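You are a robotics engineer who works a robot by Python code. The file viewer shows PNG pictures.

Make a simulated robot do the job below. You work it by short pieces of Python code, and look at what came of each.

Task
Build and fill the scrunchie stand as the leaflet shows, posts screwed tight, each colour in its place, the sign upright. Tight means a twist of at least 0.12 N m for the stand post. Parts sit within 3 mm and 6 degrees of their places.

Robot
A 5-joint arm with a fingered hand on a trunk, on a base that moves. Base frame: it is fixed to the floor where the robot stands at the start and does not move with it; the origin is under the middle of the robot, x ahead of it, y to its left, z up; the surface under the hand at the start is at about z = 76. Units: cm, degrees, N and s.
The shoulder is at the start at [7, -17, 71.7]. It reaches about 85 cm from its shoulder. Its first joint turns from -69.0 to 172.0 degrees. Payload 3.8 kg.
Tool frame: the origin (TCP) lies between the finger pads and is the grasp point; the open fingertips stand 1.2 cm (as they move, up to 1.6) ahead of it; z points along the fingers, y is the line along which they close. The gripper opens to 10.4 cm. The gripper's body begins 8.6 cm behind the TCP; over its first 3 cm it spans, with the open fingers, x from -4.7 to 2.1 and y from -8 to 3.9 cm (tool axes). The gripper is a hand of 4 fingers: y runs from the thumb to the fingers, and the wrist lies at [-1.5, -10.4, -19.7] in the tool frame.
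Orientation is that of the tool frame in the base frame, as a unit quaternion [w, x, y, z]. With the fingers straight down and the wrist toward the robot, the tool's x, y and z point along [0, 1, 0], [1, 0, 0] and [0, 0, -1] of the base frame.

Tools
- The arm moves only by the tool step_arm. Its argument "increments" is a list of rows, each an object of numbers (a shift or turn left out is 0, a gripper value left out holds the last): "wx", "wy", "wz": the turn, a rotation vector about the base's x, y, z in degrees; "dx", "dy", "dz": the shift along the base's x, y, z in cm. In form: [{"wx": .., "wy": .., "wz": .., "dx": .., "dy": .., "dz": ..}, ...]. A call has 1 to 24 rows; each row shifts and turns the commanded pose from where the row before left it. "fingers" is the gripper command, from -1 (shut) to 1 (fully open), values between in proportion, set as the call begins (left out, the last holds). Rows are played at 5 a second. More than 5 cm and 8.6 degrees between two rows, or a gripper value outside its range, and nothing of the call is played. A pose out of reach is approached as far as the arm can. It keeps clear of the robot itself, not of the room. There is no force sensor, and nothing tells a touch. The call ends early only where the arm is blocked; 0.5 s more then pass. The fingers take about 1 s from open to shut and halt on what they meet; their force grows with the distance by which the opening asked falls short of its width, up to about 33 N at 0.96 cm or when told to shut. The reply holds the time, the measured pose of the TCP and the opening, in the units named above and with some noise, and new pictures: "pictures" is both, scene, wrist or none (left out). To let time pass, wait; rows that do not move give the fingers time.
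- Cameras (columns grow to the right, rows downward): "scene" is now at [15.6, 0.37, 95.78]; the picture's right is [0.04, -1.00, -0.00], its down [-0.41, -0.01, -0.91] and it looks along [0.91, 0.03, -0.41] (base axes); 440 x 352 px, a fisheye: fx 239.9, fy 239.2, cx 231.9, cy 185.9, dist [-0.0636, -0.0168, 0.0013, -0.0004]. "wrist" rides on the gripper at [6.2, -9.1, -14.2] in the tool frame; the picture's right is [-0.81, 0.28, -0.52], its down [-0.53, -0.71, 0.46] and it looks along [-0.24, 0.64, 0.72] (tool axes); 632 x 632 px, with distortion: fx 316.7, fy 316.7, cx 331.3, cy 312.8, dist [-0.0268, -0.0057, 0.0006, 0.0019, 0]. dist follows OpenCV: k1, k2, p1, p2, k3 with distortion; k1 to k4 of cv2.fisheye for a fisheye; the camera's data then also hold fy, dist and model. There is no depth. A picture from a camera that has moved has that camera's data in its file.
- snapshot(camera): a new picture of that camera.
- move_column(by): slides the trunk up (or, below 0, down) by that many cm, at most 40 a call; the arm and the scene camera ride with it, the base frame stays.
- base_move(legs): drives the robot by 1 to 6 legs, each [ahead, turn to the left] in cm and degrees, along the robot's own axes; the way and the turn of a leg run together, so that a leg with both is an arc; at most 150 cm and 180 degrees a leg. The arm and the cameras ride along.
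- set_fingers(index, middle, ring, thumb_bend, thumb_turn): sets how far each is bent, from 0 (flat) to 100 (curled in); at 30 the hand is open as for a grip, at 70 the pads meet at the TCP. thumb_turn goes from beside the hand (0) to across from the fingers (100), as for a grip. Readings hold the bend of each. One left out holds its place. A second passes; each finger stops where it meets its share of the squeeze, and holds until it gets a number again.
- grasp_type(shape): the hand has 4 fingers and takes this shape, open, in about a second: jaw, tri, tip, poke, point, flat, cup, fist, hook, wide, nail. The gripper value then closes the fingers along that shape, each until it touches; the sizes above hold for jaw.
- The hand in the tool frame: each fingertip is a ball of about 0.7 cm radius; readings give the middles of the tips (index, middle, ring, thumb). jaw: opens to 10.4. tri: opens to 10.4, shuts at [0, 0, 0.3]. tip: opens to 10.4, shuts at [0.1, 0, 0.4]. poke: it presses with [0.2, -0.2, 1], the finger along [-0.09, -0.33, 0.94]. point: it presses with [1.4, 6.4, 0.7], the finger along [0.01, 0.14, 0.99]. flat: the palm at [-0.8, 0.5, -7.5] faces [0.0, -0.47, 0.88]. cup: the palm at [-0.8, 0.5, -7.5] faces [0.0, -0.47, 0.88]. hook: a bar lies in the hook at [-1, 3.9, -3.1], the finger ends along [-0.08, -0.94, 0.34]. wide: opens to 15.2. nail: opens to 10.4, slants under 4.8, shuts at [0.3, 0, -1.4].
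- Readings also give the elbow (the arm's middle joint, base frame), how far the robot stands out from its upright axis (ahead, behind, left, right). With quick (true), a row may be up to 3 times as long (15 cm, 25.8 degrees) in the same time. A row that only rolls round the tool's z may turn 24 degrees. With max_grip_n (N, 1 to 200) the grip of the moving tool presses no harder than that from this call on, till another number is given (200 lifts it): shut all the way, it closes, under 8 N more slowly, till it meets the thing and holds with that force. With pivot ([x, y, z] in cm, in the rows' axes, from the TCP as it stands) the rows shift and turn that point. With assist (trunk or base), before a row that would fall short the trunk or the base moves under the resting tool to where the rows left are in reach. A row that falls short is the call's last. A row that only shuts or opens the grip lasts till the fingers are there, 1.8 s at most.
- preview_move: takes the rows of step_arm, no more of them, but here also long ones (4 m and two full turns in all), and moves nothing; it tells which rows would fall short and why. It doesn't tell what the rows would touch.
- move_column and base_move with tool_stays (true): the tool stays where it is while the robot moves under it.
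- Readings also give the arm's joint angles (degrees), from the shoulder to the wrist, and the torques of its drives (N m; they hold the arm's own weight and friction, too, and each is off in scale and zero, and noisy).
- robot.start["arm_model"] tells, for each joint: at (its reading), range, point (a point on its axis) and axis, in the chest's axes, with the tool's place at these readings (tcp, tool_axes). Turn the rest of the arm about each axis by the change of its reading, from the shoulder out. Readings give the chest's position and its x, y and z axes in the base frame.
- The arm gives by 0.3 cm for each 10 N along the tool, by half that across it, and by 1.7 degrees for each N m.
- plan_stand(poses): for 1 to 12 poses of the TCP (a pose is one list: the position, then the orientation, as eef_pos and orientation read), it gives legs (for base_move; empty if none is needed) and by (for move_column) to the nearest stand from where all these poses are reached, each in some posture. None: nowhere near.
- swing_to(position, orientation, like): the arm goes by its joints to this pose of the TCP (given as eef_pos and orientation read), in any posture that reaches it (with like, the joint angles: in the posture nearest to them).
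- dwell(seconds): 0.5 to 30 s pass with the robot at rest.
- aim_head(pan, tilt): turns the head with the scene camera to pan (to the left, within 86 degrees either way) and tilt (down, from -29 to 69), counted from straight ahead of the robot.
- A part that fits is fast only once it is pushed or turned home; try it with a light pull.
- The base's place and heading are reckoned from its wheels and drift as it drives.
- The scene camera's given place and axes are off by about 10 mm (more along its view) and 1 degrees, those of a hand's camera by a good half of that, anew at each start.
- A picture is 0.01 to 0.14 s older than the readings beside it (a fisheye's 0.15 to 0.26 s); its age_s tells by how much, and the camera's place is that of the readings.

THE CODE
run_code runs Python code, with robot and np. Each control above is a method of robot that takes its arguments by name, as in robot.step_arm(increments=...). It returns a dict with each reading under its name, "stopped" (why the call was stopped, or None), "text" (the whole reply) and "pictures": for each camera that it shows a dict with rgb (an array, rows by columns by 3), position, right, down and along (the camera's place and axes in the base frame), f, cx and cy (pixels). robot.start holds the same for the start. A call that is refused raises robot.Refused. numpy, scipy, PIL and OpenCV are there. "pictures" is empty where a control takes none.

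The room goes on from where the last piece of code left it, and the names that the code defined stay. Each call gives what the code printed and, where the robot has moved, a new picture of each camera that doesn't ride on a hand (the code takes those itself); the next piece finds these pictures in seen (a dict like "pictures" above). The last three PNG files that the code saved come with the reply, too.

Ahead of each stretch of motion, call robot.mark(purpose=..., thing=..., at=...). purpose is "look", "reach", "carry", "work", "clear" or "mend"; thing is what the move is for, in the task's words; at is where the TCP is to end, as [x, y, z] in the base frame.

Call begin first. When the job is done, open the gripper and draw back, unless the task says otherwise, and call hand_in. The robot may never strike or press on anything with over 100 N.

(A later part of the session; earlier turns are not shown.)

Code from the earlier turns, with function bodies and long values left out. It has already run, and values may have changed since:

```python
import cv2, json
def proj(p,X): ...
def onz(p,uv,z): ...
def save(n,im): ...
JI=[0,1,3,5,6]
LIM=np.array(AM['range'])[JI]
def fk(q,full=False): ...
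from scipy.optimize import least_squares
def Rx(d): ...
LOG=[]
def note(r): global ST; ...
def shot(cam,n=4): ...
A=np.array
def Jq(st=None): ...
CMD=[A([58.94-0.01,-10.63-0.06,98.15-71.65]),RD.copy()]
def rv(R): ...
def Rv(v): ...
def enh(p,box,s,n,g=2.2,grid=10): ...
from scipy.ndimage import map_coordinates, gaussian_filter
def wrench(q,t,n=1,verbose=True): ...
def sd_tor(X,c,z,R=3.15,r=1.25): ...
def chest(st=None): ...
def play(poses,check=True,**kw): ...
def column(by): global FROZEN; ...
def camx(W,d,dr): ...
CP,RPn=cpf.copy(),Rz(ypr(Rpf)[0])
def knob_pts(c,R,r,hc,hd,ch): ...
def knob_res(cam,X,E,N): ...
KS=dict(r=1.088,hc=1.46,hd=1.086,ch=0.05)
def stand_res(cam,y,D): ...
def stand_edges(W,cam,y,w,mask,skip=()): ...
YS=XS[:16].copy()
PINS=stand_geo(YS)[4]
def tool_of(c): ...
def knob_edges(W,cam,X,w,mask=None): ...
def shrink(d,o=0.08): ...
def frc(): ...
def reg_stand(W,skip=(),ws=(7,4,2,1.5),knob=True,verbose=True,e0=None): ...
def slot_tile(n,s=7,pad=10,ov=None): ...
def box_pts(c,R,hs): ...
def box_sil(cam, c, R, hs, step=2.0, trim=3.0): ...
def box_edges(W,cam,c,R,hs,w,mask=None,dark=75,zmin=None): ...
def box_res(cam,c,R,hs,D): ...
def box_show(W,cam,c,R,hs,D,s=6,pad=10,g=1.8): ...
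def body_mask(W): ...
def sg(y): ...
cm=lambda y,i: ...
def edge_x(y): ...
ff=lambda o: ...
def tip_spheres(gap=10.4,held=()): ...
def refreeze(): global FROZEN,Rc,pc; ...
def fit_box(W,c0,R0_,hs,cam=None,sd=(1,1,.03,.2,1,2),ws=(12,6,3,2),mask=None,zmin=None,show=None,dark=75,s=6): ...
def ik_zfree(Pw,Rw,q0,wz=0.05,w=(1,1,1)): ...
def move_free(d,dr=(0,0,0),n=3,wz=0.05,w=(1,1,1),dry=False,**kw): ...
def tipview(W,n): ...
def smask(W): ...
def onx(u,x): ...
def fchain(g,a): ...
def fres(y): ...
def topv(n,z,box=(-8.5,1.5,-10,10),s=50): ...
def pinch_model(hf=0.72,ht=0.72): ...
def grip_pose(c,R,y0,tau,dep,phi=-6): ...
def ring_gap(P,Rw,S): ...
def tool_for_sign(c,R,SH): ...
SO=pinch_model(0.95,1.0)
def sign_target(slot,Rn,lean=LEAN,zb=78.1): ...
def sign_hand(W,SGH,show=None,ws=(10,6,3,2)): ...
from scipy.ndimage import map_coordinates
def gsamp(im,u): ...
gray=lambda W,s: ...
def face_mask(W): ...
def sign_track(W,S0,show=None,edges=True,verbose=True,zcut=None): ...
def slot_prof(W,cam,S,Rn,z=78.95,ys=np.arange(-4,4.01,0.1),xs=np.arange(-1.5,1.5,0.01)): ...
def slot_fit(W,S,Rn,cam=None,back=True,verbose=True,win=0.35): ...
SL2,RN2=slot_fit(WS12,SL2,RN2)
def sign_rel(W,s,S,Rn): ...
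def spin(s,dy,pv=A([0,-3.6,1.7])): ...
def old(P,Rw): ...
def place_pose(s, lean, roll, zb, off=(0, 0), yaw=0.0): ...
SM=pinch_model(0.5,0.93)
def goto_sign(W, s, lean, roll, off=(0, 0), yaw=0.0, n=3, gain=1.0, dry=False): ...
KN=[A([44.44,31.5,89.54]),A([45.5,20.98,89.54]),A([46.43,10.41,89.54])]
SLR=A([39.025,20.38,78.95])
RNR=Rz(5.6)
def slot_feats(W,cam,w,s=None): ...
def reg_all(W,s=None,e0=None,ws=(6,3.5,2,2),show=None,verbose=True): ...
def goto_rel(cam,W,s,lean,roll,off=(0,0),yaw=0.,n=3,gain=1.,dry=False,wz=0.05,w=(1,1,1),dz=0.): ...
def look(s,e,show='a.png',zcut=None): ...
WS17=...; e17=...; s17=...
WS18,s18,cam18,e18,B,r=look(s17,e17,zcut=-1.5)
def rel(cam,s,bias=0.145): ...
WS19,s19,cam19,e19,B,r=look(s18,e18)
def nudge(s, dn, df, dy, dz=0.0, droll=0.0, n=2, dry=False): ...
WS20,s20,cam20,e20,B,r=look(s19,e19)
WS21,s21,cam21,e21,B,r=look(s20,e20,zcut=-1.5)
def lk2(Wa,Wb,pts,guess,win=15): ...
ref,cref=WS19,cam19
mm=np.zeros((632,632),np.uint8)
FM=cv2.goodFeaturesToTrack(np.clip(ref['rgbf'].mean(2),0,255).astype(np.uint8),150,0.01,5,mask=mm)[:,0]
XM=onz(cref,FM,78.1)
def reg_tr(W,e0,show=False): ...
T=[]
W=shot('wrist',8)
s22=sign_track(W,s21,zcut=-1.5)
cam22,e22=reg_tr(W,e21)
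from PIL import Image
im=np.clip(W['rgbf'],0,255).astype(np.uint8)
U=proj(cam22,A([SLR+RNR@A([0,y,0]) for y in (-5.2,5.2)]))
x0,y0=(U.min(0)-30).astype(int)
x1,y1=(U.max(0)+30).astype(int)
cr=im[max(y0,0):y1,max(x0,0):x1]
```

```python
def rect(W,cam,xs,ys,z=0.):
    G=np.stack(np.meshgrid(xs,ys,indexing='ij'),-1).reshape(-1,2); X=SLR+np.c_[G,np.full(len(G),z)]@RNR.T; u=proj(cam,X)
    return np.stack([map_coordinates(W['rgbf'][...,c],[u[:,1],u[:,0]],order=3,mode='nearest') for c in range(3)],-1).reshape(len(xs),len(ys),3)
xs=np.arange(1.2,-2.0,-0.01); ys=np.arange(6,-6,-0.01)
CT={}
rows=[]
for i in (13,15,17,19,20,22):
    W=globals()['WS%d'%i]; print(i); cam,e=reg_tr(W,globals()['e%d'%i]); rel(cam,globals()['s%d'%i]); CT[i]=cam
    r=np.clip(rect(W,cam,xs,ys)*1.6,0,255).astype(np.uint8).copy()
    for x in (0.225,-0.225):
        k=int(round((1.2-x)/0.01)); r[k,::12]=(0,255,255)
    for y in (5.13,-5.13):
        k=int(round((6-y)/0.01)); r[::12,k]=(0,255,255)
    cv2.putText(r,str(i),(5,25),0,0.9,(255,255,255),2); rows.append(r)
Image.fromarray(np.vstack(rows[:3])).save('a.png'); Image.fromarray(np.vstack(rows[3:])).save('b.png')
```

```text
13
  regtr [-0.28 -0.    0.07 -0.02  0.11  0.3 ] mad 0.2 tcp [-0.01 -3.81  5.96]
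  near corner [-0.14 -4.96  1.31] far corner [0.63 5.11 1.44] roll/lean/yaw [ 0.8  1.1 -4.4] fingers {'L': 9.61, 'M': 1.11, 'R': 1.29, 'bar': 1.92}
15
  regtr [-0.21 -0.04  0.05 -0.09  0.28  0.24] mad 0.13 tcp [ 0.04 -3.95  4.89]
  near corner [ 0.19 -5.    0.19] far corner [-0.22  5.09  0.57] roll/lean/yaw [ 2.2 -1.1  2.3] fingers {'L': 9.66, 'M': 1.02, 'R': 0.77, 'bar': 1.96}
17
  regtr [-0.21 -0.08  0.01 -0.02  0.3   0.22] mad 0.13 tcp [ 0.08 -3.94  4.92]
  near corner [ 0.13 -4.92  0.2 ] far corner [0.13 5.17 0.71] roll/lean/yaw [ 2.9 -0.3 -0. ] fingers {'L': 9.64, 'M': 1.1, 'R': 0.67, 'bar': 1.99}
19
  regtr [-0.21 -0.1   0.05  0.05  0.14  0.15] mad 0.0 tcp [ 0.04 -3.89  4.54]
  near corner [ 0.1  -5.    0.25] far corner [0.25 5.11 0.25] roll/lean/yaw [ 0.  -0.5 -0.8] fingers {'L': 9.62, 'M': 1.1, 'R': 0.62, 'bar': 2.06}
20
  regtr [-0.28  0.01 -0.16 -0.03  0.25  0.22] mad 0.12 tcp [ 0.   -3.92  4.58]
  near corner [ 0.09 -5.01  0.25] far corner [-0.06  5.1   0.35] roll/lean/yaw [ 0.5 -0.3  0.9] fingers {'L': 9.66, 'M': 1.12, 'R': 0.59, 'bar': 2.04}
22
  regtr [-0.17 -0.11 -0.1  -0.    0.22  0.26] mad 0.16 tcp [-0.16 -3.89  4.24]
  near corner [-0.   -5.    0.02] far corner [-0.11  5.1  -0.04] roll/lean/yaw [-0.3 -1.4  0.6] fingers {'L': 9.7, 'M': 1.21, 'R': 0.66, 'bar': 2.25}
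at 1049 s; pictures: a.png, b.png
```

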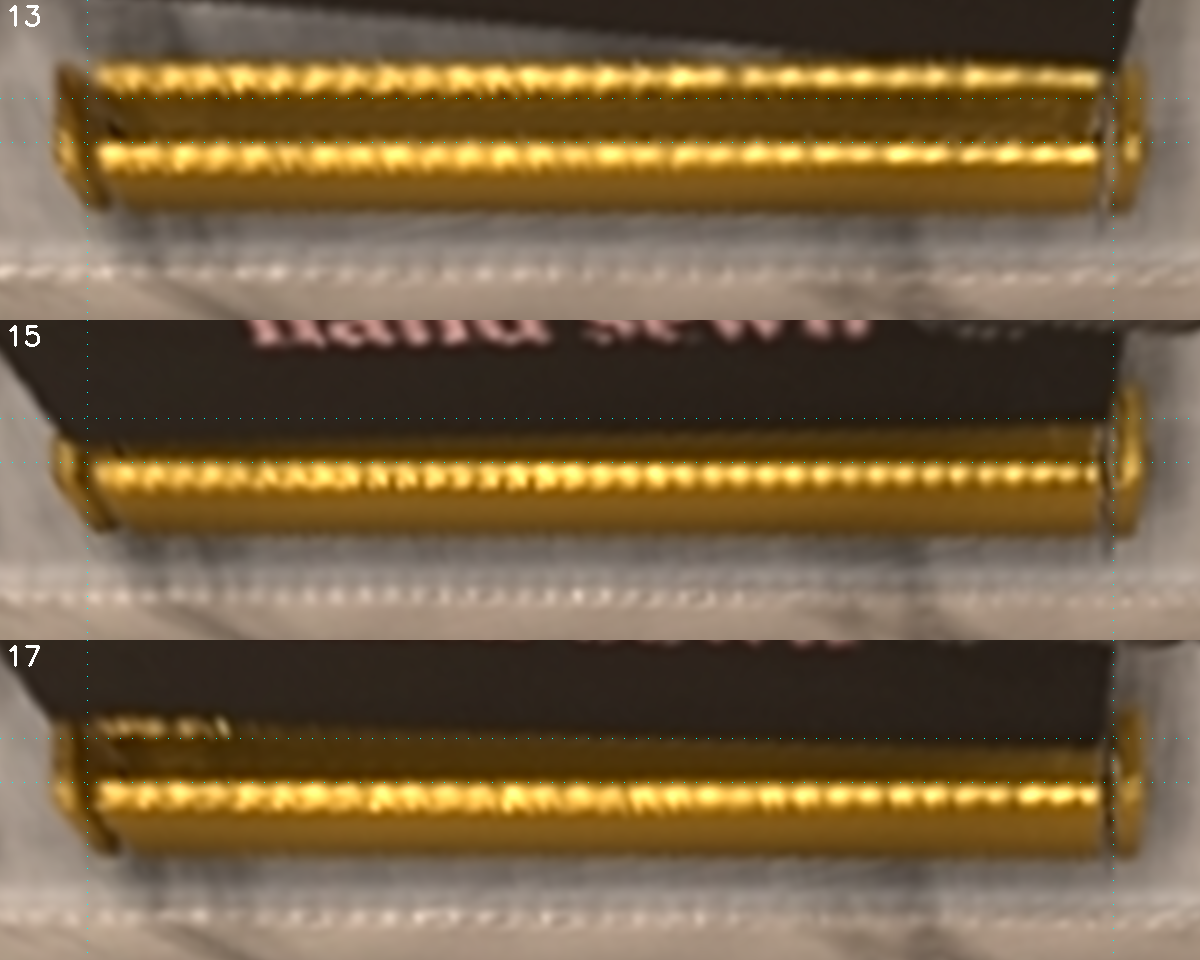

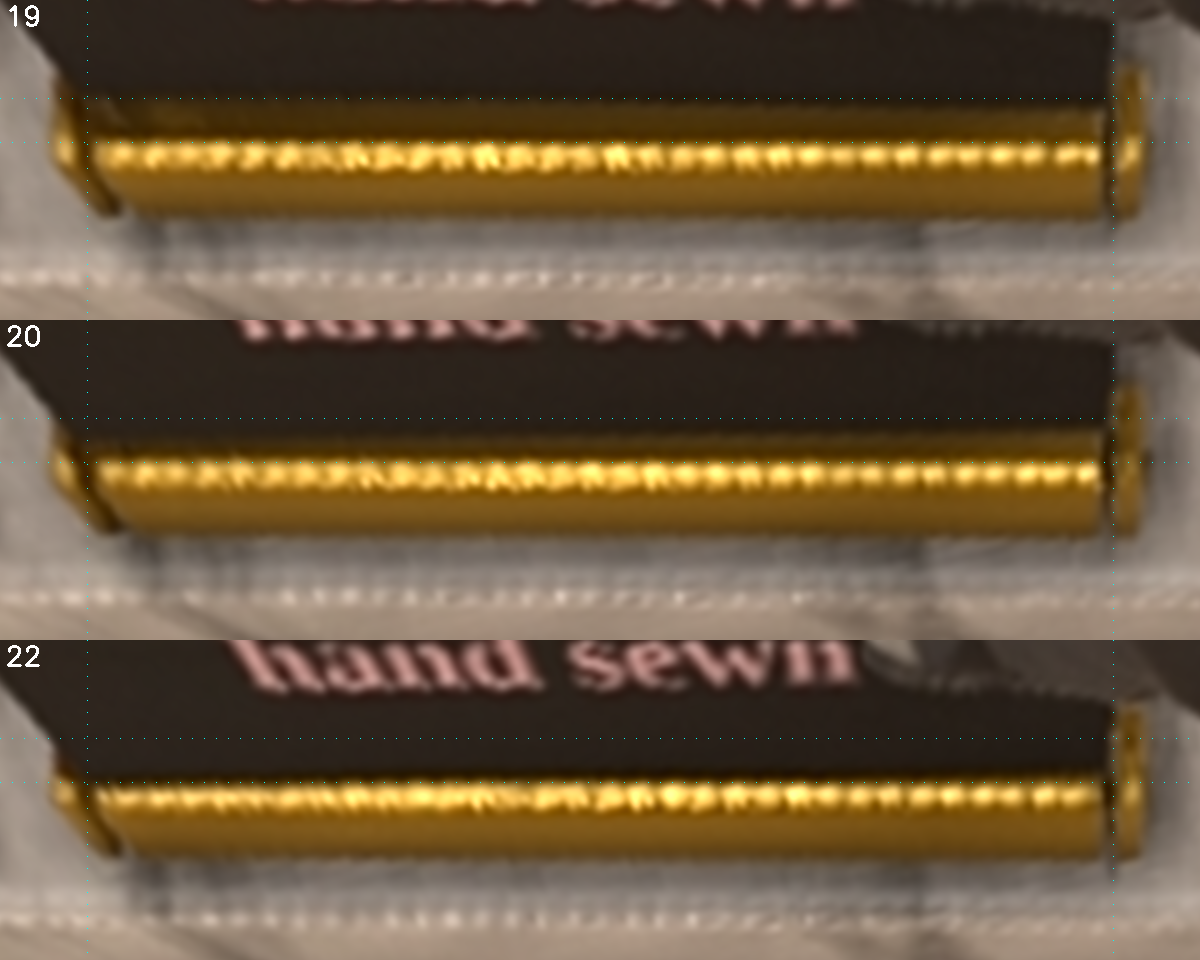

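```python
for i in (16,18,21):
    W=globals()['WS%d'%i]; print(i); cam,e=reg_tr(W,globals()['e%d'%i]); rel(cam,globals()['s%d'%i]); CT[i]=cam
xs=np.arange(1.0,-1.3,-0.01)
img=np.full((1200,1150,3),255,np.uint8)
cols={13:(0,0,0),18:(0,160,0),19:(0,0,255),20:(200,0,200),21:(255,150,0),22:(255,0,0)}
for j,(y0,y1) in enumerate([(4.6,2.6),(2.4,0.2),(0,-2.4),(-2.6,-4.8)]):
    ys=np.arange(y0,y1,-0.01)
    for x in np.arange(-1.2,1.01,0.1): cv2.line(img,(int((1.0-x)*500),j*300),(int((1.0-x)*500),j*300+295),(225,225,225) if abs(x)>0.01 else (120,120,120),1)
    for i,c in cols.items():
        p=rect(globals()['WS%d'%i],CT[i],xs,ys)[...,0].mean(1)
        cv2.polylines(img,[np.c_[(1.0-xs)*500,j*300+290-p*1.4].astype(np.int32)],False,c,1,cv2.LINE_AA)
    cv2.putText(img,'y %.1f..%.1f'%(y0,y1),(5,j*300+25),0,0.7,(0,0,0),1)
Image.fromarray(img).save('a.png')
for l in LOG[-14:]: print(l['t'], A(l['eef_pos']).round(2), wrench(A(l['joint angles'])[JI],A(l['joint torques'])[JI])[0][:3].round(1) if 'joint angles' in l else list(l.keys()))
```

```text
16
  regtr [-0.21 -0.03  0.06 -0.1   0.28  0.23] mad 0.13 tcp [ 0.04 -3.95  4.89]
  near corner [ 0.04 -5.19  0.22] far corner [-0.07  4.92  0.19] roll/lean/yaw [-0.2  0.7  0.6] fingers {'L': 9.66, 'M': 1.01, 'R': 0.78, 'bar': 1.96}
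18
  regtr [-0.11 -0.04 -0.06  0.01  0.3   0.24] mad 0.13 tcp [ 0.06 -3.92  4.23]
  near corner [ 0.09 -5.03  0.01] far corner [ 0.36  5.07 -0.05] roll/lean/yaw [-0.3 -0.3 -1.5] fingers {'L': 9.64, 'M': 1.1, 'R': 0.51, 'bar': 2.08}
21
  regtr [-0.17 -0.11 -0.1  -0.    0.21  0.25] mad 0.16 tcp [-0.16 -3.89  4.24]
  near corner [-0.   -5.01  0.02] far corner [-0.11  5.1  -0.04] roll/lean/yaw [-0.3 -1.4  0.6] fingers {'L': 9.7, 'M': 1.21, 'R': 0.66, 'bar': 2.25}
1040.4 [39.64 16.44 83.87] [-0.3  0.8  2.1]
1040.9 [39.64 16.44 83.87] [0.1 0.4 1.1]
1041.4 [39.64 16.44 83.87] [-0.7  0.4  1.1]
1041.9 [39.64 16.44 83.87] [-0.2  0.4  1.5]
1042.4 [39.64 16.44 83.87] [-0.2  0.6  1.3]
1042.9 [39.64 16.44 83.87] [-0.1  0.4  1.2]
1043.4 [39.64 16.44 83.87] [-0.5  0.4  1.1]
1044.5 [39.74 16.59 85.7 ] [-0.5  1.   2.3]
1045.3 [39.66 16.59 83.9 ] [-1.1  0.4  2.8]
1046.2 [39.62 16.46 83.37] [-3.7  0.3  4.7]
1046.9 [39.7  16.54 83.51] [-0.5  0.6  1.6]
1047.5 [39.6  16.51 83.67] [-0.5 -0.   0.9]
1048.0 [39.6  16.52 83.66] [-0.4  0.6  1.7]
1048.6 [39.41 16.54 83.21] [-6.3 -0.7  7.8]
at 1049 s; pictures: a.png
```

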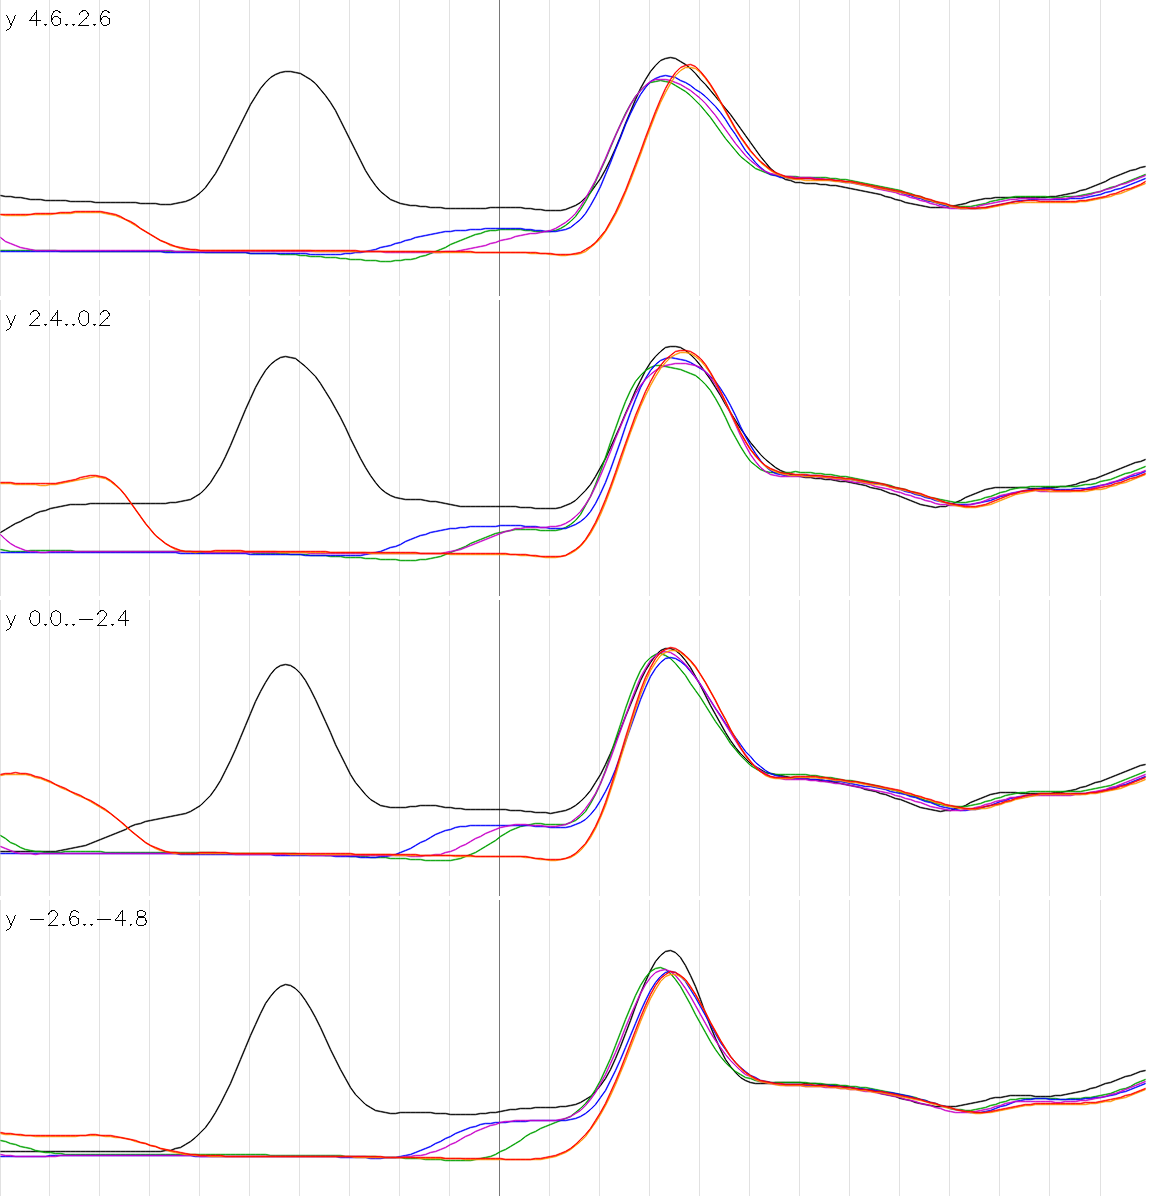

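```python
for dr_ in (3,4):
    nudge(s22,-0.02,0.14,-0.03,dz=-0.05,droll=dr_,dry=True)
pt,Rt=tool_of(cam22)
piv=SLR+RNR@A([0,-5.0,0])
for roll,dz in ((0,0),(4,-0.3),(4,-0.9),(2,-0.9),(0,-0.9)):
    Rr=RNR@Rx(roll)@RNR.T; P=piv+Rr@(pt+RNR@A([0.16,0,0])-piv)+[0,0,dz]; print(roll,dz,ring_gap(P,Rr@Rt,SM),ring_gap(P,Rr@Rt,SO))
print(CMD[0], ST['opening'] if 'opening' in ST else ST.keys())
```

```text
q [ -47.5   60.6  133.6 -105.3  170. ] corners [[-0.02, -0.03, -0.05], [0.14, -0.03, 0.16]] rot [ 1.17  0.77 -0.93]
  q [ -47.5   60.6  133.6 -105.3  170. ] corners [[-0.02, -0.03, -0.05], [0.14, -0.03, 0.16]] rot [ 1.18  0.78 -0.94]
0 0 {'L': 9.63, 'M': 1.09, 'R': 0.54, 'bar': 2.09} {'L': 9.49, 'M': 0.88, 'R': 0.35, 'bar': 1.89}
4 -0.3 {'L': 9.92, 'M': 1.46, 'R': 0.09, 'bar': 2.11} {'L': 9.79, 'M': 1.17, 'R': -0.08, 'bar': 1.96}
4 -0.9 {'L': 9.96, 'M': 1.43, 'R': -0.07, 'bar': 2.11} {'L': 9.83, 'M': 1.16, 'R': -0.17, 'bar': 2.06}
2 -0.9 {'L': 9.81, 'M': 1.3, 'R': 0.02, 'bar': 2.13} {'L': 9.68, 'M': 1.03, 'R': 0.0, 'bar': 2.06}
0 -0.9 {'L': 9.66, 'M': 1.12, 'R': 0.14, 'bar': 2.14} {'L': 9.53, 'M': 0.9, 'R': 0.14, 'bar': 2.05}
[ 21.88527385 -47.17048067 -39.69875737] dict_keys(['stopped', 'text', 't', 'eef_pos', 'orientation', 'finger_gap', 'shape', 'bend', 'fingertips', 'joint angles', 'joint torques', 'elbow', 'trunk travel left (down, up)', 'robot x, y, heading', 'stands out', 'chest position', 'chest axes', 'head pan, tilt', 'pictures'])
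at 1049 s; pictures: none, as the robot has not moved
```

```python
print(ST['bend'], ST['shape'], A(ST['fingertips']).round(2), ST['finger_gap'])
P=pt+RNR@A([0.16,0,0])+[0,0,-0.9]
X=P+SM[:,:3]@Rt.T
d=np.min([sd_tor(X,PINS[2][:2],z)-SM[:,3] for z in (79.3,81.5,83.75,86.0)],0)
for i in np.argsort(d)[:8]: print(i,SM[i].round(2),X[i].round(2),d[i].round(2))
print(len(SM),len(SO))
S=shot('scene',6); Image.fromarray(np.clip(S['rgbf'],0,255).astype(np.uint8)).resize((1320,1056),Image.LANCZOS).save('a.png')
print(ST['head pan, tilt'])
```

```text
[70.0, 70.0, 100.0, 69.0, 100.0] tri [[ 0.87  0.4   0.42]
 [-0.83  0.59  0.44]
 [-2.58 -0.38 -6.68]
 [ 0.07 -0.68  0.22]] 0.0
43 [-2.59  2.12 -6.72  1.05] [41.16 10.99 87.07] 0.14
44 [-2.58  1.75 -5.75  1.  ] [40.86 11.47 86.2 ] 0.32
38 [-0.76  2.63 -5.38  0.98] [41.67 13.25 86.83] 0.33
42 [-2.6  2.5 -7.7  1.1] [41.47 10.51 87.95] 0.34
37 [-0.8   2.64 -4.63  0.94] [41.74 13.57 86.17] 0.35
57 [-2.9  2.2 -8.6  1.8] [41.12  9.8  88.56] 0.35
39 [-0.71  2.62 -6.12  1.02] [41.61 12.93 87.5 ] 0.5
36 [-0.85  2.65 -3.89  0.9 ] [41.81 13.89 85.5 ] 0.56
58 58
[-58.0, 60.1]
at 1049 s; pictures: a.png
```

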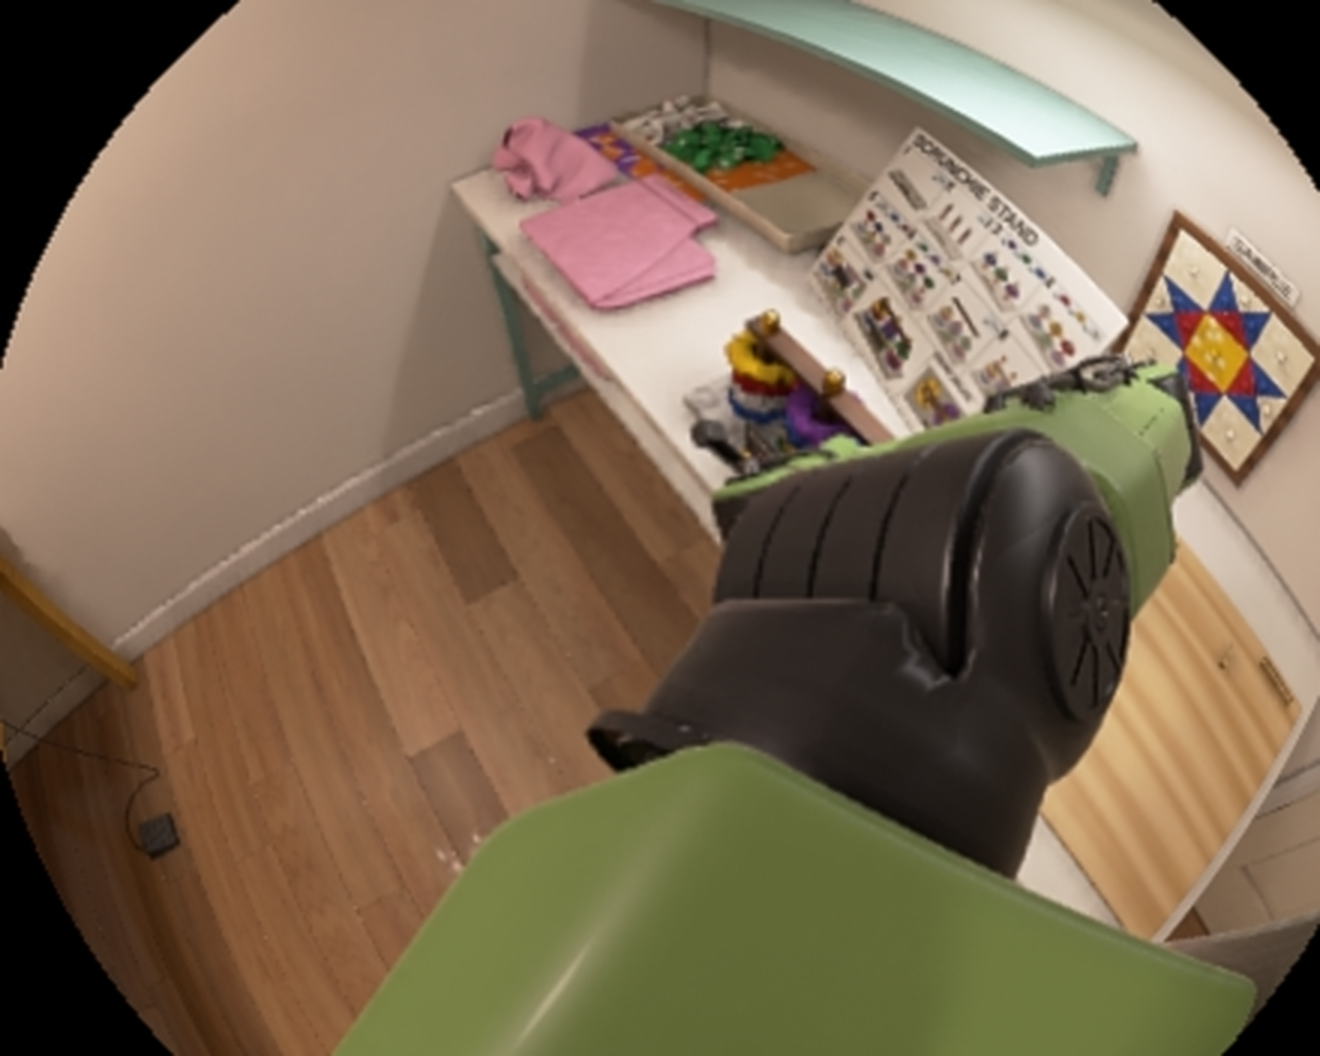

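```python
def nudge2(s,dn,df,dy,dz=0.,droll=0.,n=2,dry=False,mg=0.8,wl=0.5):
    pc,Rc=chest(); q0=ik_zfree(pc+Rc@CMD[0],Rc@CMD[1],Jq(),wz=3)[0]; C=A([s[0]+s[1]@A([0,y_,-2.5]) for y_ in (-5.015,5.015)]); p0,R0_=fk(q0); M=RN2.T@Rc
    def ch(q): p,R=fk(q); return ((p-p0)+C@(R-R0_).T)@M.T,np.degrees(M@rv(R@R0_.T))
    def res(q):
        d,r=ch(q); return np.r_[(d[0,0]-dn)*50,(d[1,0]-df)*50,(d[:,1].mean()-dy)*50,(d[0,2]-dz)*20,(r[0]-droll)*1.0,r[1]*wl,np.maximum(q-LIM[:,1]+mg,0)*5,np.maximum(LIM[:,0]+mg-q,0)*5]
    q=least_squares(res,q0,x_scale=1.).x; d,r=ch(q); print('  q0',q0.round(1),'q',q.round(1),'corners',d.round(2).tolist(),'rot',r.round(2)); p,R=fk(q)
    if not dry: return play([(CMD[0]+(p-p0)*f,Rv(rv(R@R0_.T)*f)@CMD[1]) for f in np.linspace(0,1,n+1)])
robot.mark(purpose='work',thing='sign into its slot',at=[39.6,16.4,82.5])
nudge2(s22,-0.02,0.14,-0.03,dz=-0.03,droll=2.2,n=3)
def look2(s,e,show='a.png'):
    W=shot('wrist',8); print('  frc',frc(),'q',Jq().round(1)); s=sign_track(W,s,zcut=-1.3); cam,e=reg_tr(W,e); B,r=rel(cam,s)
    xs=np.arange(3.2,-2.0,-0.01); ys=np.arange(6,-6,-0.01); im=np.clip(rect(W,cam,xs,ys)*1.6,0,255).astype(np.uint8).copy()
    for x in (0.265,-0.195): im[int(round((3.2-x)/0.01)),::12]=(0,255,255)
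    Image.fromarray(im).save(show); return W,s,cam,e,B,r
WS23,s23,cam23,e23,B,r=look2(s22,e22)
```

```text
q0 [ -46.8   60.4  133.5 -105.8  167.7] q [ -48.1   61.2  133.8 -104.8  171.2] corners [[-0.02, -0.03, -0.03], [0.14, -0.03, 0.26]] rot [ 1.64  1.07 -0.92]
  frc [-7.1 -0.6  6.2] q [ -48.4   61.5  134.3 -104.8  171.5]
  t 1049.7 vs lift: d [ 0.09 -0.22 -0.06] rot [-5.2  1.6  3.3] (text only [-5.2  1.7  3.3] ) tips [[0.47, -3.0, 1.67], [0.63, -4.5, 0.8], [-0.59, -3.68, 1.35]] rms 2.9
  regtr [-0.1  -0.01 -0.08 -0.05  0.17  0.29] mad 0.14 tcp [-0.1  -4.02  4.24]
  near corner [-0.01 -5.01  0.01] far corner [-0.11  5.09  0.26] roll/lean/yaw [ 1.4 -0.7  0.6] fingers {'L': 9.8, 'M': 1.29, 'R': 0.43, 'bar': 2.12}
at 1050 s; pictures: scene, a.png
```

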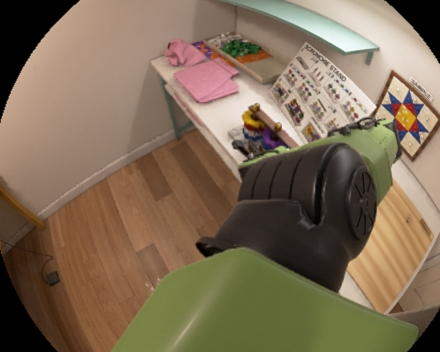

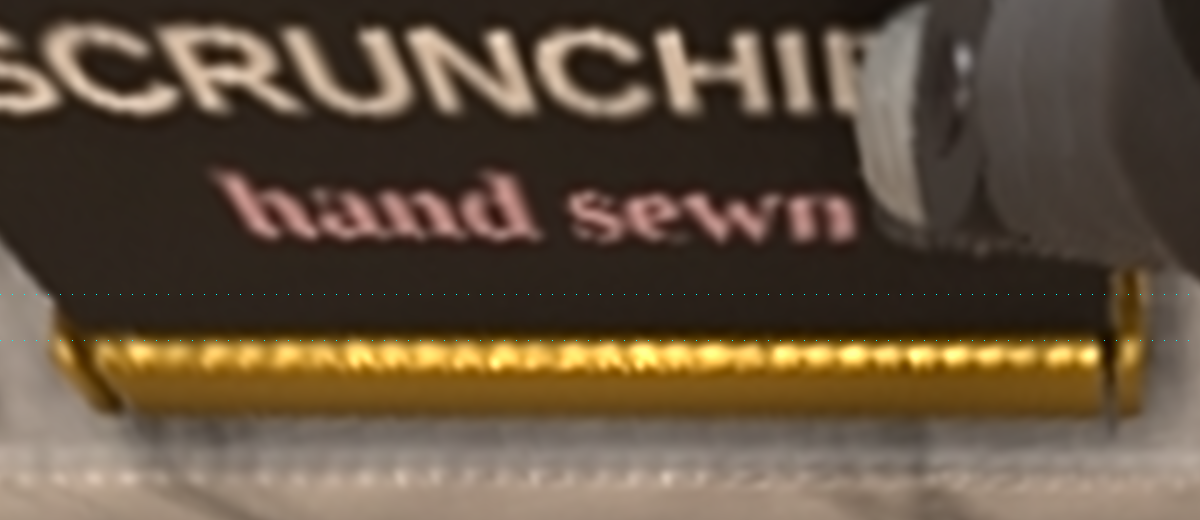

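```python
CT[23]=cam23; 
def tile(i,yc,k=250,g=1.8):
    xs=np.arange(1.1,-0.9,-1/k); ys=np.arange(yc+0.6,yc-0.6,-1/k)
    im=np.clip(255*(np.clip(rect(globals()['WS%d'%i],CT[i],xs,ys),0,255)/200)**0.7,0,255).astype(np.uint8).copy()
    for y in np.arange(-5.5,5.51,0.1):
        c=int(round((yc+0.6-y)*k))
        if 0<=c<im.shape[1]: im[::(5 if abs(abs(y)-5)<0.01 else 25),c]=(0,255,255)
    for x in (0.265,-0.195): im[int(round((1.1-x)*k)),::12]=(0,255,0)
    cv2.putText(im,str(i),(5,25),0,0.9,(255,255,255),2); return im[:500,:298]
ids=(13,17,18,22,23)
Image.fromarray(np.vstack([np.hstack([tile(i,-5.1) for i in ids]),np.hstack([tile(i,5.1) for i in ids])])).save('a.png')
for i in ids: print(i,(RNR.T@(CT[i]['position']-SLR)).round(2))
```

```text
13 [-11.35  -2.41  21.22]
17 [-11.68  -4.3   19.91]
18 [-11.73  -4.35  19.2 ]
22 [-11.85  -4.52  19.28]
23 [-11.55  -4.89  19.44]
at 1050 s; pictures: a.png
```

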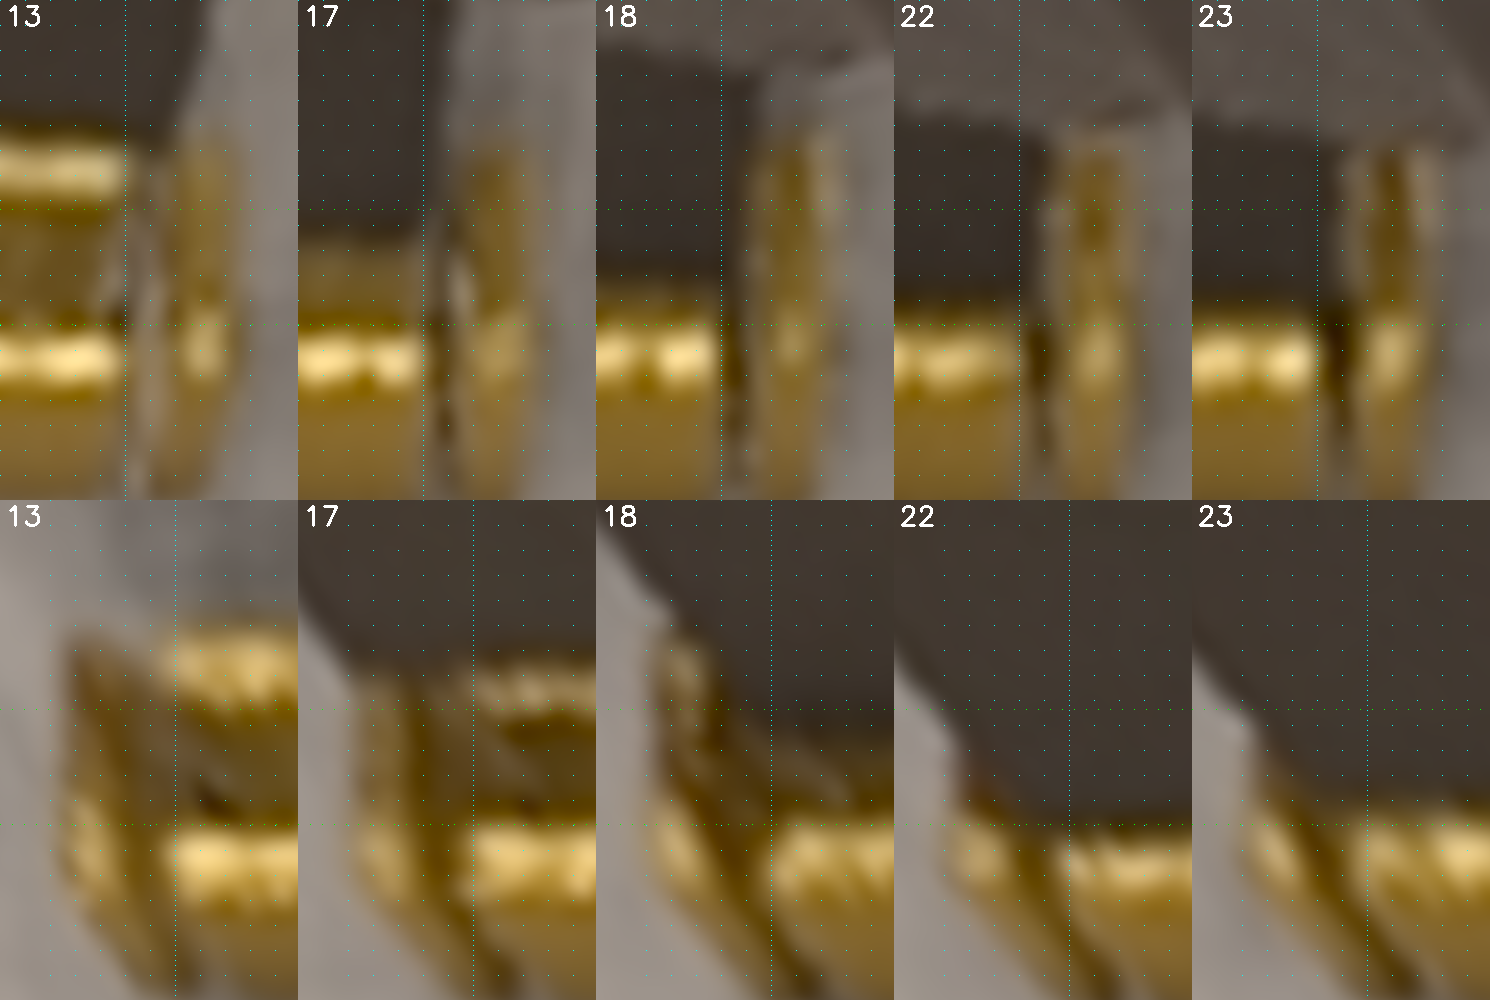

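```python
for i in (17,18,19,20,21,23):
    s=globals()['s%d'%i]; print(i,(s20[1].T@(s[0]+s[1]@A([0,-5.015,-2.5])-s20[0])-A([0,-5.015,-2.5])).round(2),np.degrees(rv(s20[1].T@s[1])).round(1))
column(0.3)
WS24,s24,cam24,e24,B,r=look2(s23,e23); CT[24]=cam24
```

```text
17 [-0.04  0.13 -0.41] [ 2.8  0.2 -0.1]
18 [-0.07 -0.    0.09] [-0.6  0.3 -1.7]
19 [-0.04  0.01  0.03] [-0.2  0.2 -0.9]
20 [ 0.  0. -0.] [0. 0. 0.]
21 [ 0.08 -0.03  0.1 ] [-0.9 -1.2 -0.2]
23 [ 0.09 -0.01  0.13] [-0.5 -1.4  0.4]
  frc [-1.1  1.1  2.7] q [ -48.5   61.6  134.5 -105.1  171.8]
  t 1050.3 vs lift: d [ 0.01 -0.36 -0.04] rot [-4.6  2.5  5.2] (text only [-4.6  2.6  5.2] ) tips [[0.49, -2.95, 1.78], [0.62, -4.47, 0.93], [-0.58, -3.62, 1.41]] rms 3.4
  regtr [-0.14  0.02 -0.14 -0.05  0.17  0.24] mad 0.13 tcp [ 0.01 -4.04  4.3 ]
  near corner [ 0.1  -5.05 -0.05] far corner [-0.33  5.04  0.32] roll/lean/yaw [ 2.1 -0.1  2.4] fingers {'L': 9.77, 'M': 1.24, 'R': 0.35, 'bar': 2.02}
at 1050 s; pictures: scene, a.png
```

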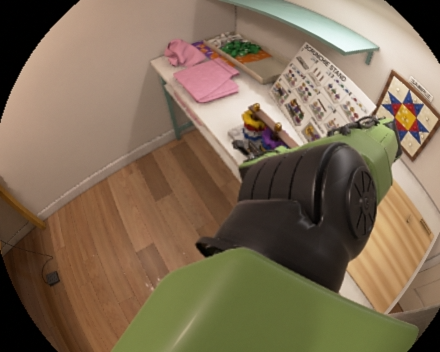

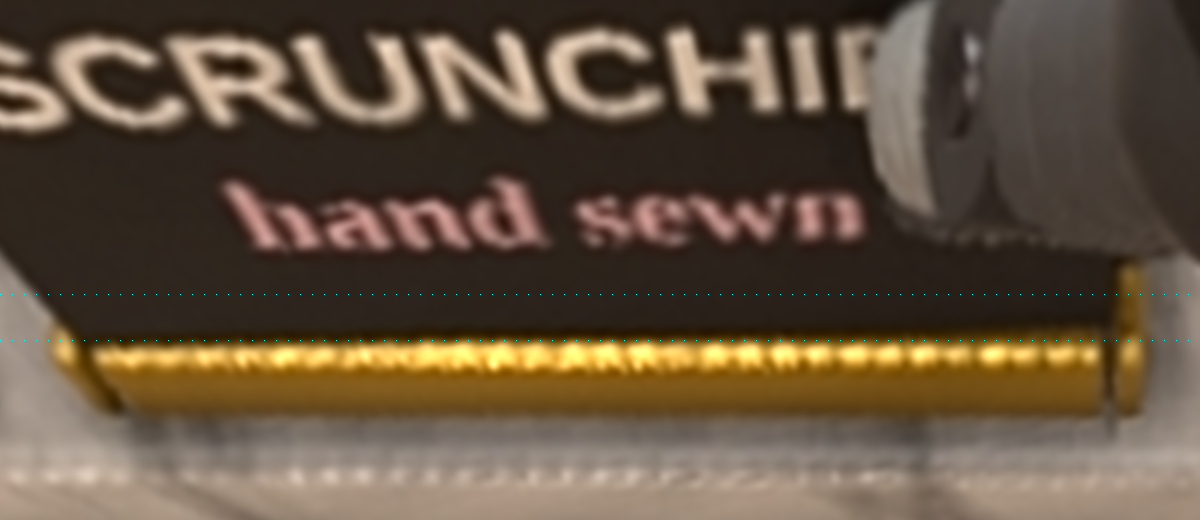

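```python
for dz_,dro in ((0,0),(0,-1),(-0.5,0),(-0.5,-1.5)):
    nudge2(s24,-0.01,0.42,0.05,dz=dz_,droll=dro,dry=True)
nudge2(s24,-0.0,0.0,0.0,dz=-0.5,droll=0,dry=True)
for l in LOG[-22:]: print(l['t'],l['bend'],A(l['fingertips'])[[0,1,3],1].round(2), A(l['fingertips'])[[0,1,3],2].round(2))
```

```text
q0 [ -48.1   61.2  133.8 -104.8  171.2] q [ -45.4   58.8  133.2 -107.3  169.6] corners [[-0.01, 0.05, -0.0], [0.42, 0.05, 0.01]] rot [ 0.04 -0.24 -2.47]
  q0 [ -48.1   61.2  133.8 -104.8  171.2] q [ -44.3   58.   133.  -108.3  167.5] corners [[-0.01, 0.04, -0.0], [0.42, 0.06, -0.16]] rot [-0.88 -0.8  -2.48]
  q0 [ -48.1   61.2  133.8 -104.8  171.2] q [ -45.5   58.4  132.5 -106.1  169.6] corners [[-0.01, 0.05, -0.5], [0.42, 0.05, -0.51]] rot [-0.06  0.35 -2.45]
  q0 [ -48.1   61.2  133.8 -104.8  171.2] q [ -43.8   57.2  132.1 -107.5  166.5] corners [[-0.01, 0.04, -0.5], [0.42, 0.06, -0.75]] rot [-1.42 -0.51 -2.47]
  q0 [ -48.1   61.2  133.8 -104.8  171.2] q [ -48.2   60.8  133.  -103.6  171.2] corners [[0.0, -0.0, -0.5], [0.0, 0.0, -0.51]] rot [-0.11  0.61  0.02]
1037.1 [70.0, 70.0, 100.0, 69.0, 100.0] [ 0.53  0.61 -0.76] [0.43 0.44 0.36]
1037.8 [70.0, 70.0, 100.0, 69.0, 100.0] [ 0.37  0.61 -0.76] [0.48 0.44 0.36]
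1038.3 [70.0, 70.0, 100.0, 69.0, 100.0] [ 0.38  0.61 -0.76] [0.34 0.44 0.36]
1038.8 [70.0, 70.0, 100.0, 69.0, 100.0] [ 0.38  0.61 -0.76] [0.34 0.44 0.36]
1039.3 [70.0, 70.0, 100.0, 69.0, 100.0] [ 0.38  0.61 -0.76] [0.34 0.44 0.36]
1039.8 [70.0, 70.0, 100.0, 69.0, 100.0] [ 0.38  0.61 -0.76] [0.34 0.44 0.36]
1040.4 [70.0, 70.0, 100.0, 69.0, 100.0] [ 0.38  0.61 -0.76] [0.34 0.44 0.36]
1040.9 [70.0, 70.0, 100.0, 69.0, 100.0] [ 0.38  0.61 -0.76] [0.34 0.44 0.36]
1041.4 [69.0, 70.0, 100.0, 69.0, 100.0] [ 0.42  0.61 -0.76] [0.48 0.44 0.36]
1041.9 [69.0, 70.0, 100.0, 69.0, 100.0] [ 0.41  0.61 -0.76] [0.44 0.44 0.36]
1042.4 [69.0, 70.0, 100.0, 69.0, 100.0] [ 0.41  0.61 -0.76] [0.44 0.44 0.36]
1042.9 [69.0, 70.0, 100.0, 69.0, 100.0] [ 0.41  0.61 -0.76] [0.44 0.44 0.36]
1043.4 [69.0, 70.0, 100.0, 69.0, 100.0] [ 0.41  0.61 -0.76] [0.44 0.44 0.36]
1044.5 [69.0, 70.0, 100.0, 69.0, 100.0] [ 0.41  0.61 -0.76] [0.44 0.44 0.36]
1045.3 [69.0, 70.0, 100.0, 69.0, 100.0] [ 0.41  0.61 -0.76] [0.44 0.44 0.36]
1046.2 [70.0, 71.0, 100.0, 69.0, 100.0] [ 0.36  0.44 -0.75] [0.4  0.26 0.26]
1046.9 [70.0, 71.0, 100.0, 69.0, 100.0] [ 0.36  0.44 -0.75] [0.4  0.26 0.26]
1047.5 [70.0, 70.0, 100.0, 69.0, 100.0] [ 0.32  0.48 -0.68] [0.47 0.32 0.22]
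1048.0 [70.0, 70.0, 100.0, 69.0, 100.0] [ 0.32  0.48 -0.68] [0.47 0.32 0.22]
1048.6 [70.0, 70.0, 100.0, 69.0, 100.0] [ 0.4   0.59 -0.68] [0.42 0.44 0.22]
1049.7 [70.0, 70.0, 100.0, 69.0, 100.0] [ 0.32  0.59 -0.68] [0.38 0.44 0.22]
1050.3 [70.0, 70.0, 100.0, 69.0, 100.0] [ 0.32  0.59 -0.67] [0.38 0.44 0.25]
at 1050 s; pictures: none, as the robot has not moved
```

```python
def nudge_path(s,wps,mg=0.8,wl=0.5,dry=False):
    pc,Rc=chest(); q0=ik_zfree(pc+Rc@CMD[0],Rc@CMD[1],Jq(),wz=3)[0]; C=A([s[0]+s[1]@A([0,y_,-2.5]) for y_ in (-5.015,5.015)]); p0,R0_=fk(q0); M=RN2.T@Rc
    def ch(q): p,R=fk(q); return ((p-p0)+C@(R-R0_).T)@M.T,np.degrees(M@rv(R@R0_.T))
    poses=[(CMD[0].copy(),CMD[1].copy())]; q=q0
    for dn,df,dy,dz,droll in wps:
        def res(q):
            d,r=ch(q); return np.r_[(d[0,0]-dn)*50,(d[1,0]-df)*50,(d[:,1].mean()-dy)*50,(d[0,2]-dz)*20,(r[0]-droll)*1.0,r[1]*wl,np.maximum(q-LIM[:,1]+mg,0)*5,np.maximum(LIM[:,0]+mg-q,0)*5]
        q=least_squares(res,q,x_scale=1.).x; d,r=ch(q); p,R=fk(q); poses.append((CMD[0]+(p-p0),R@R0_.T@CMD[1])); print('  q',q.round(1),'corners',d.round(2).tolist(),'rot',r.round(2))
    if not dry: return play(poses)
nudge_path(s24,[(-0.0,0.25,0.03,0,0),(-0.0,0.48,0.05,-0.02,0),(0.0,0.50,0.05,-0.18,0),(0.0,0.50,0.05,-0.38,0),(0.0,0.50,0.05,-0.52,0)])
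WS25,s25,cam25,e25,B,r=look2(s24,e24); CT[25]=cam25
```

```text
q [ -46.5   59.7  133.5 -106.3  170.2] corners [[-0.0, 0.03, -0.0], [0.25, 0.03, 0.0]] rot [ 0.02 -0.15 -1.43]
  q [ -45.2   58.5  133.1 -107.5  169.4] corners [[-0.0, 0.05, -0.02], [0.48, 0.05, -0.01]] rot [ 0.04 -0.25 -2.75]
  q [ -45.1   58.3  132.9 -107.2  169.4] corners [[-0.0, 0.05, -0.18], [0.5, 0.05, -0.18]] rot [ 0.01 -0.07 -2.86]
  q [ -45.1   58.1  132.6 -106.7  169.4] corners [[0.0, 0.05, -0.38], [0.5, 0.05, -0.38]] rot [-0.03  0.16 -2.85]
  q [ -45.2   58.   132.4 -106.4  169.4] corners [[0.0, 0.05, -0.52], [0.5, 0.05, -0.53]] rot [-0.05  0.32 -2.85]
  frc [-3.6  1.4  1.3] q [ -45.8   58.6  133.2 -106.4  170. ]
  t 1051.5 vs lift: d [ 0.02 -0.34 -0.06] rot [-4.3  1.9  5.1] (text only [-4.3  1.9  5.1] ) tips [[0.5, -2.95, 1.76], [0.62, -4.46, 0.92], [-0.57, -3.62, 1.41]] rms 3.2
  regtr [-0.2  -0.07 -0.01  0.04  0.15  0.2 ] mad 0.15 tcp [ 0.   -4.04  3.8 ]
  near corner [ 0.05 -5.05 -0.54] far corner [ 0.11  5.05 -0.17] roll/lean/yaw [ 2.1 -0.4 -0.3] fingers {'L': 9.81, 'M': 1.33, 'R': 0.27, 'bar': 2.14}
at 1051 s; pictures: scene, a.png
```

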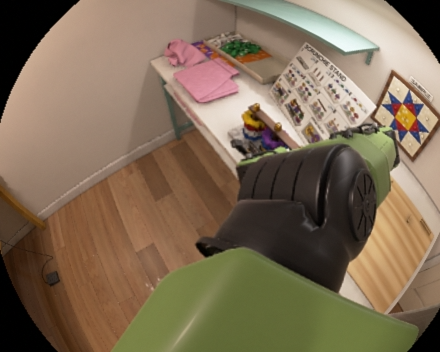

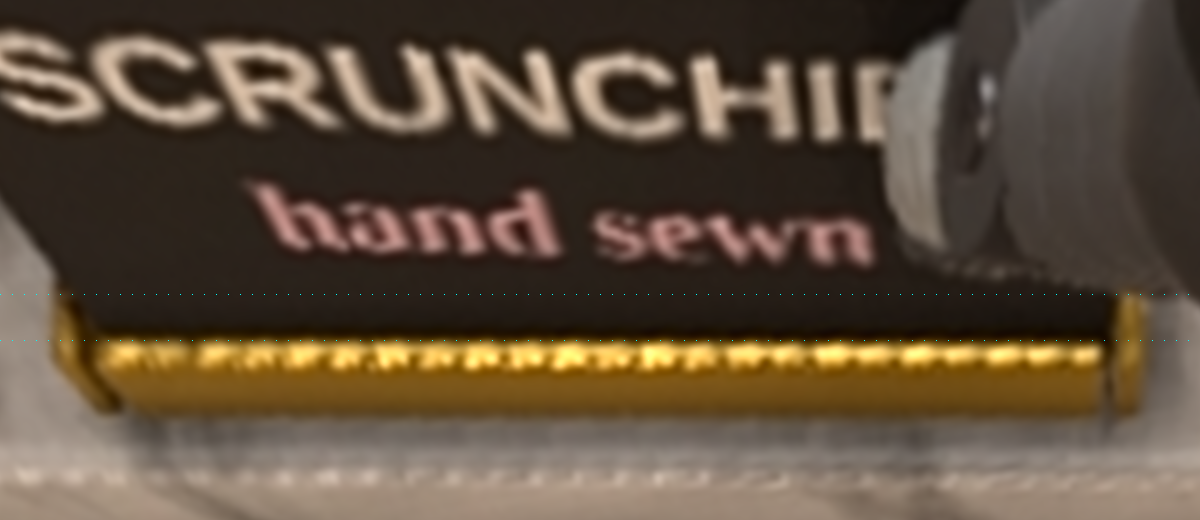

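```python
nudge_path(s25,[(0,0,0.01,-0.10,-0.8),(0,0,0.03,-0.24,-1.7),(0,0,0.04,-0.38,-2.3),(0,0,0.04,-0.50,-2.5)])
WS26,s26,cam26,e26,B,r=look2(s25,e25); CT[26]=cam26
```

```text
q [ -44.2   57.3  132.  -107.   167.8] corners [[-0.0, 0.01, -0.1], [-0.0, 0.01, -0.23]] rot [-0.75 -0.33 -0.01]
  q [ -43.2   56.5  131.5 -107.5  166. ] corners [[-0.0, 0.03, -0.24], [-0.0, 0.03, -0.52]] rot [-1.61 -0.66 -0.01]
  q [ -42.5   56.   131.1 -107.7  164.8] corners [[-0.0, 0.04, -0.38], [-0.0, 0.04, -0.76]] rot [-2.19 -0.81 -0.01]
  q [ -42.3   55.7  130.9 -107.7  164.4] corners [[-0.0, 0.04, -0.5], [-0.0, 0.04, -0.92]] rot [-2.39 -0.78 -0.01]
  frc [-3.   0.6  4.5] q [ -43.2   56.5  131.7 -107.4  165.3]
  t 1053.3 vs lift: d [ 0.02 -0.37 -0.07] rot [-4.6  3.   5.2] (text only [-4.6  3.   5.2] ) tips [[0.49, -2.95, 1.75], [0.61, -4.47, 0.9], [-0.58, -3.63, 1.37]] rms 3.6
  regtr [-0.13 -0.01 -0.08  0.06  0.14  0.3 ] mad 0.2 tcp [ 0.06 -3.81  3.25]
  near corner [ 0.11 -4.99 -1.03] far corner [ 0.13  5.11 -1.07] roll/lean/yaw [-0.2 -0.1 -0.1] fingers {'L': 9.57, 'M': 1.1, 'R': 0.36, 'bar': 2.21}
at 1053 s; pictures: scene, a.png
```

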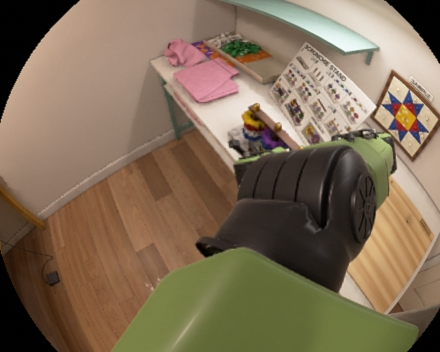

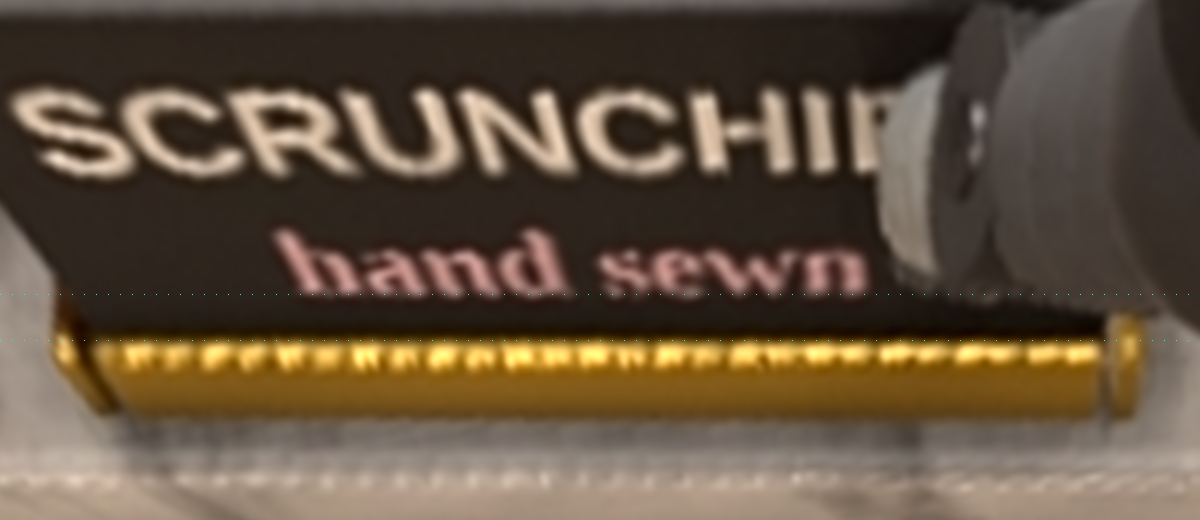

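```python
column(-0.25)
WS27,s27,cam27,e27,B,r=look2(s26,e26); CT[27]=cam27
Image.fromarray(np.clip(WS27['rgbf'],0,255).astype(np.uint8)).resize((1264,1264),Image.LANCZOS).save('b.png')
```

```text
frc [-6.3 -0.9  8.1] q [ -43.    56.2  131.6 -107.3  165.1]
  t 1053.9 vs lift: d [ 0.07 -0.33 -0.12] rot [-4.6  1.8  5.1] (text only [-4.6  1.8  5.1] ) tips [[0.49, -2.96, 1.67], [0.61, -4.48, 0.82], [-0.58, -3.64, 1.32]] rms 3.2
  regtr [-0.26 -0.03 -0.13  0.02  0.13  0.38] mad 0.17 tcp [-0.02 -3.83  3.19]
  near corner [ 0.09 -5.01 -1.02] far corner [ 0.14  5.1  -1.07] roll/lean/yaw [-0.3 -1.1 -0.3] fingers {'L': 9.62, 'M': 1.17, 'R': 0.4, 'bar': 2.29}
at 1054 s; pictures: scene, a.png, b.png
```

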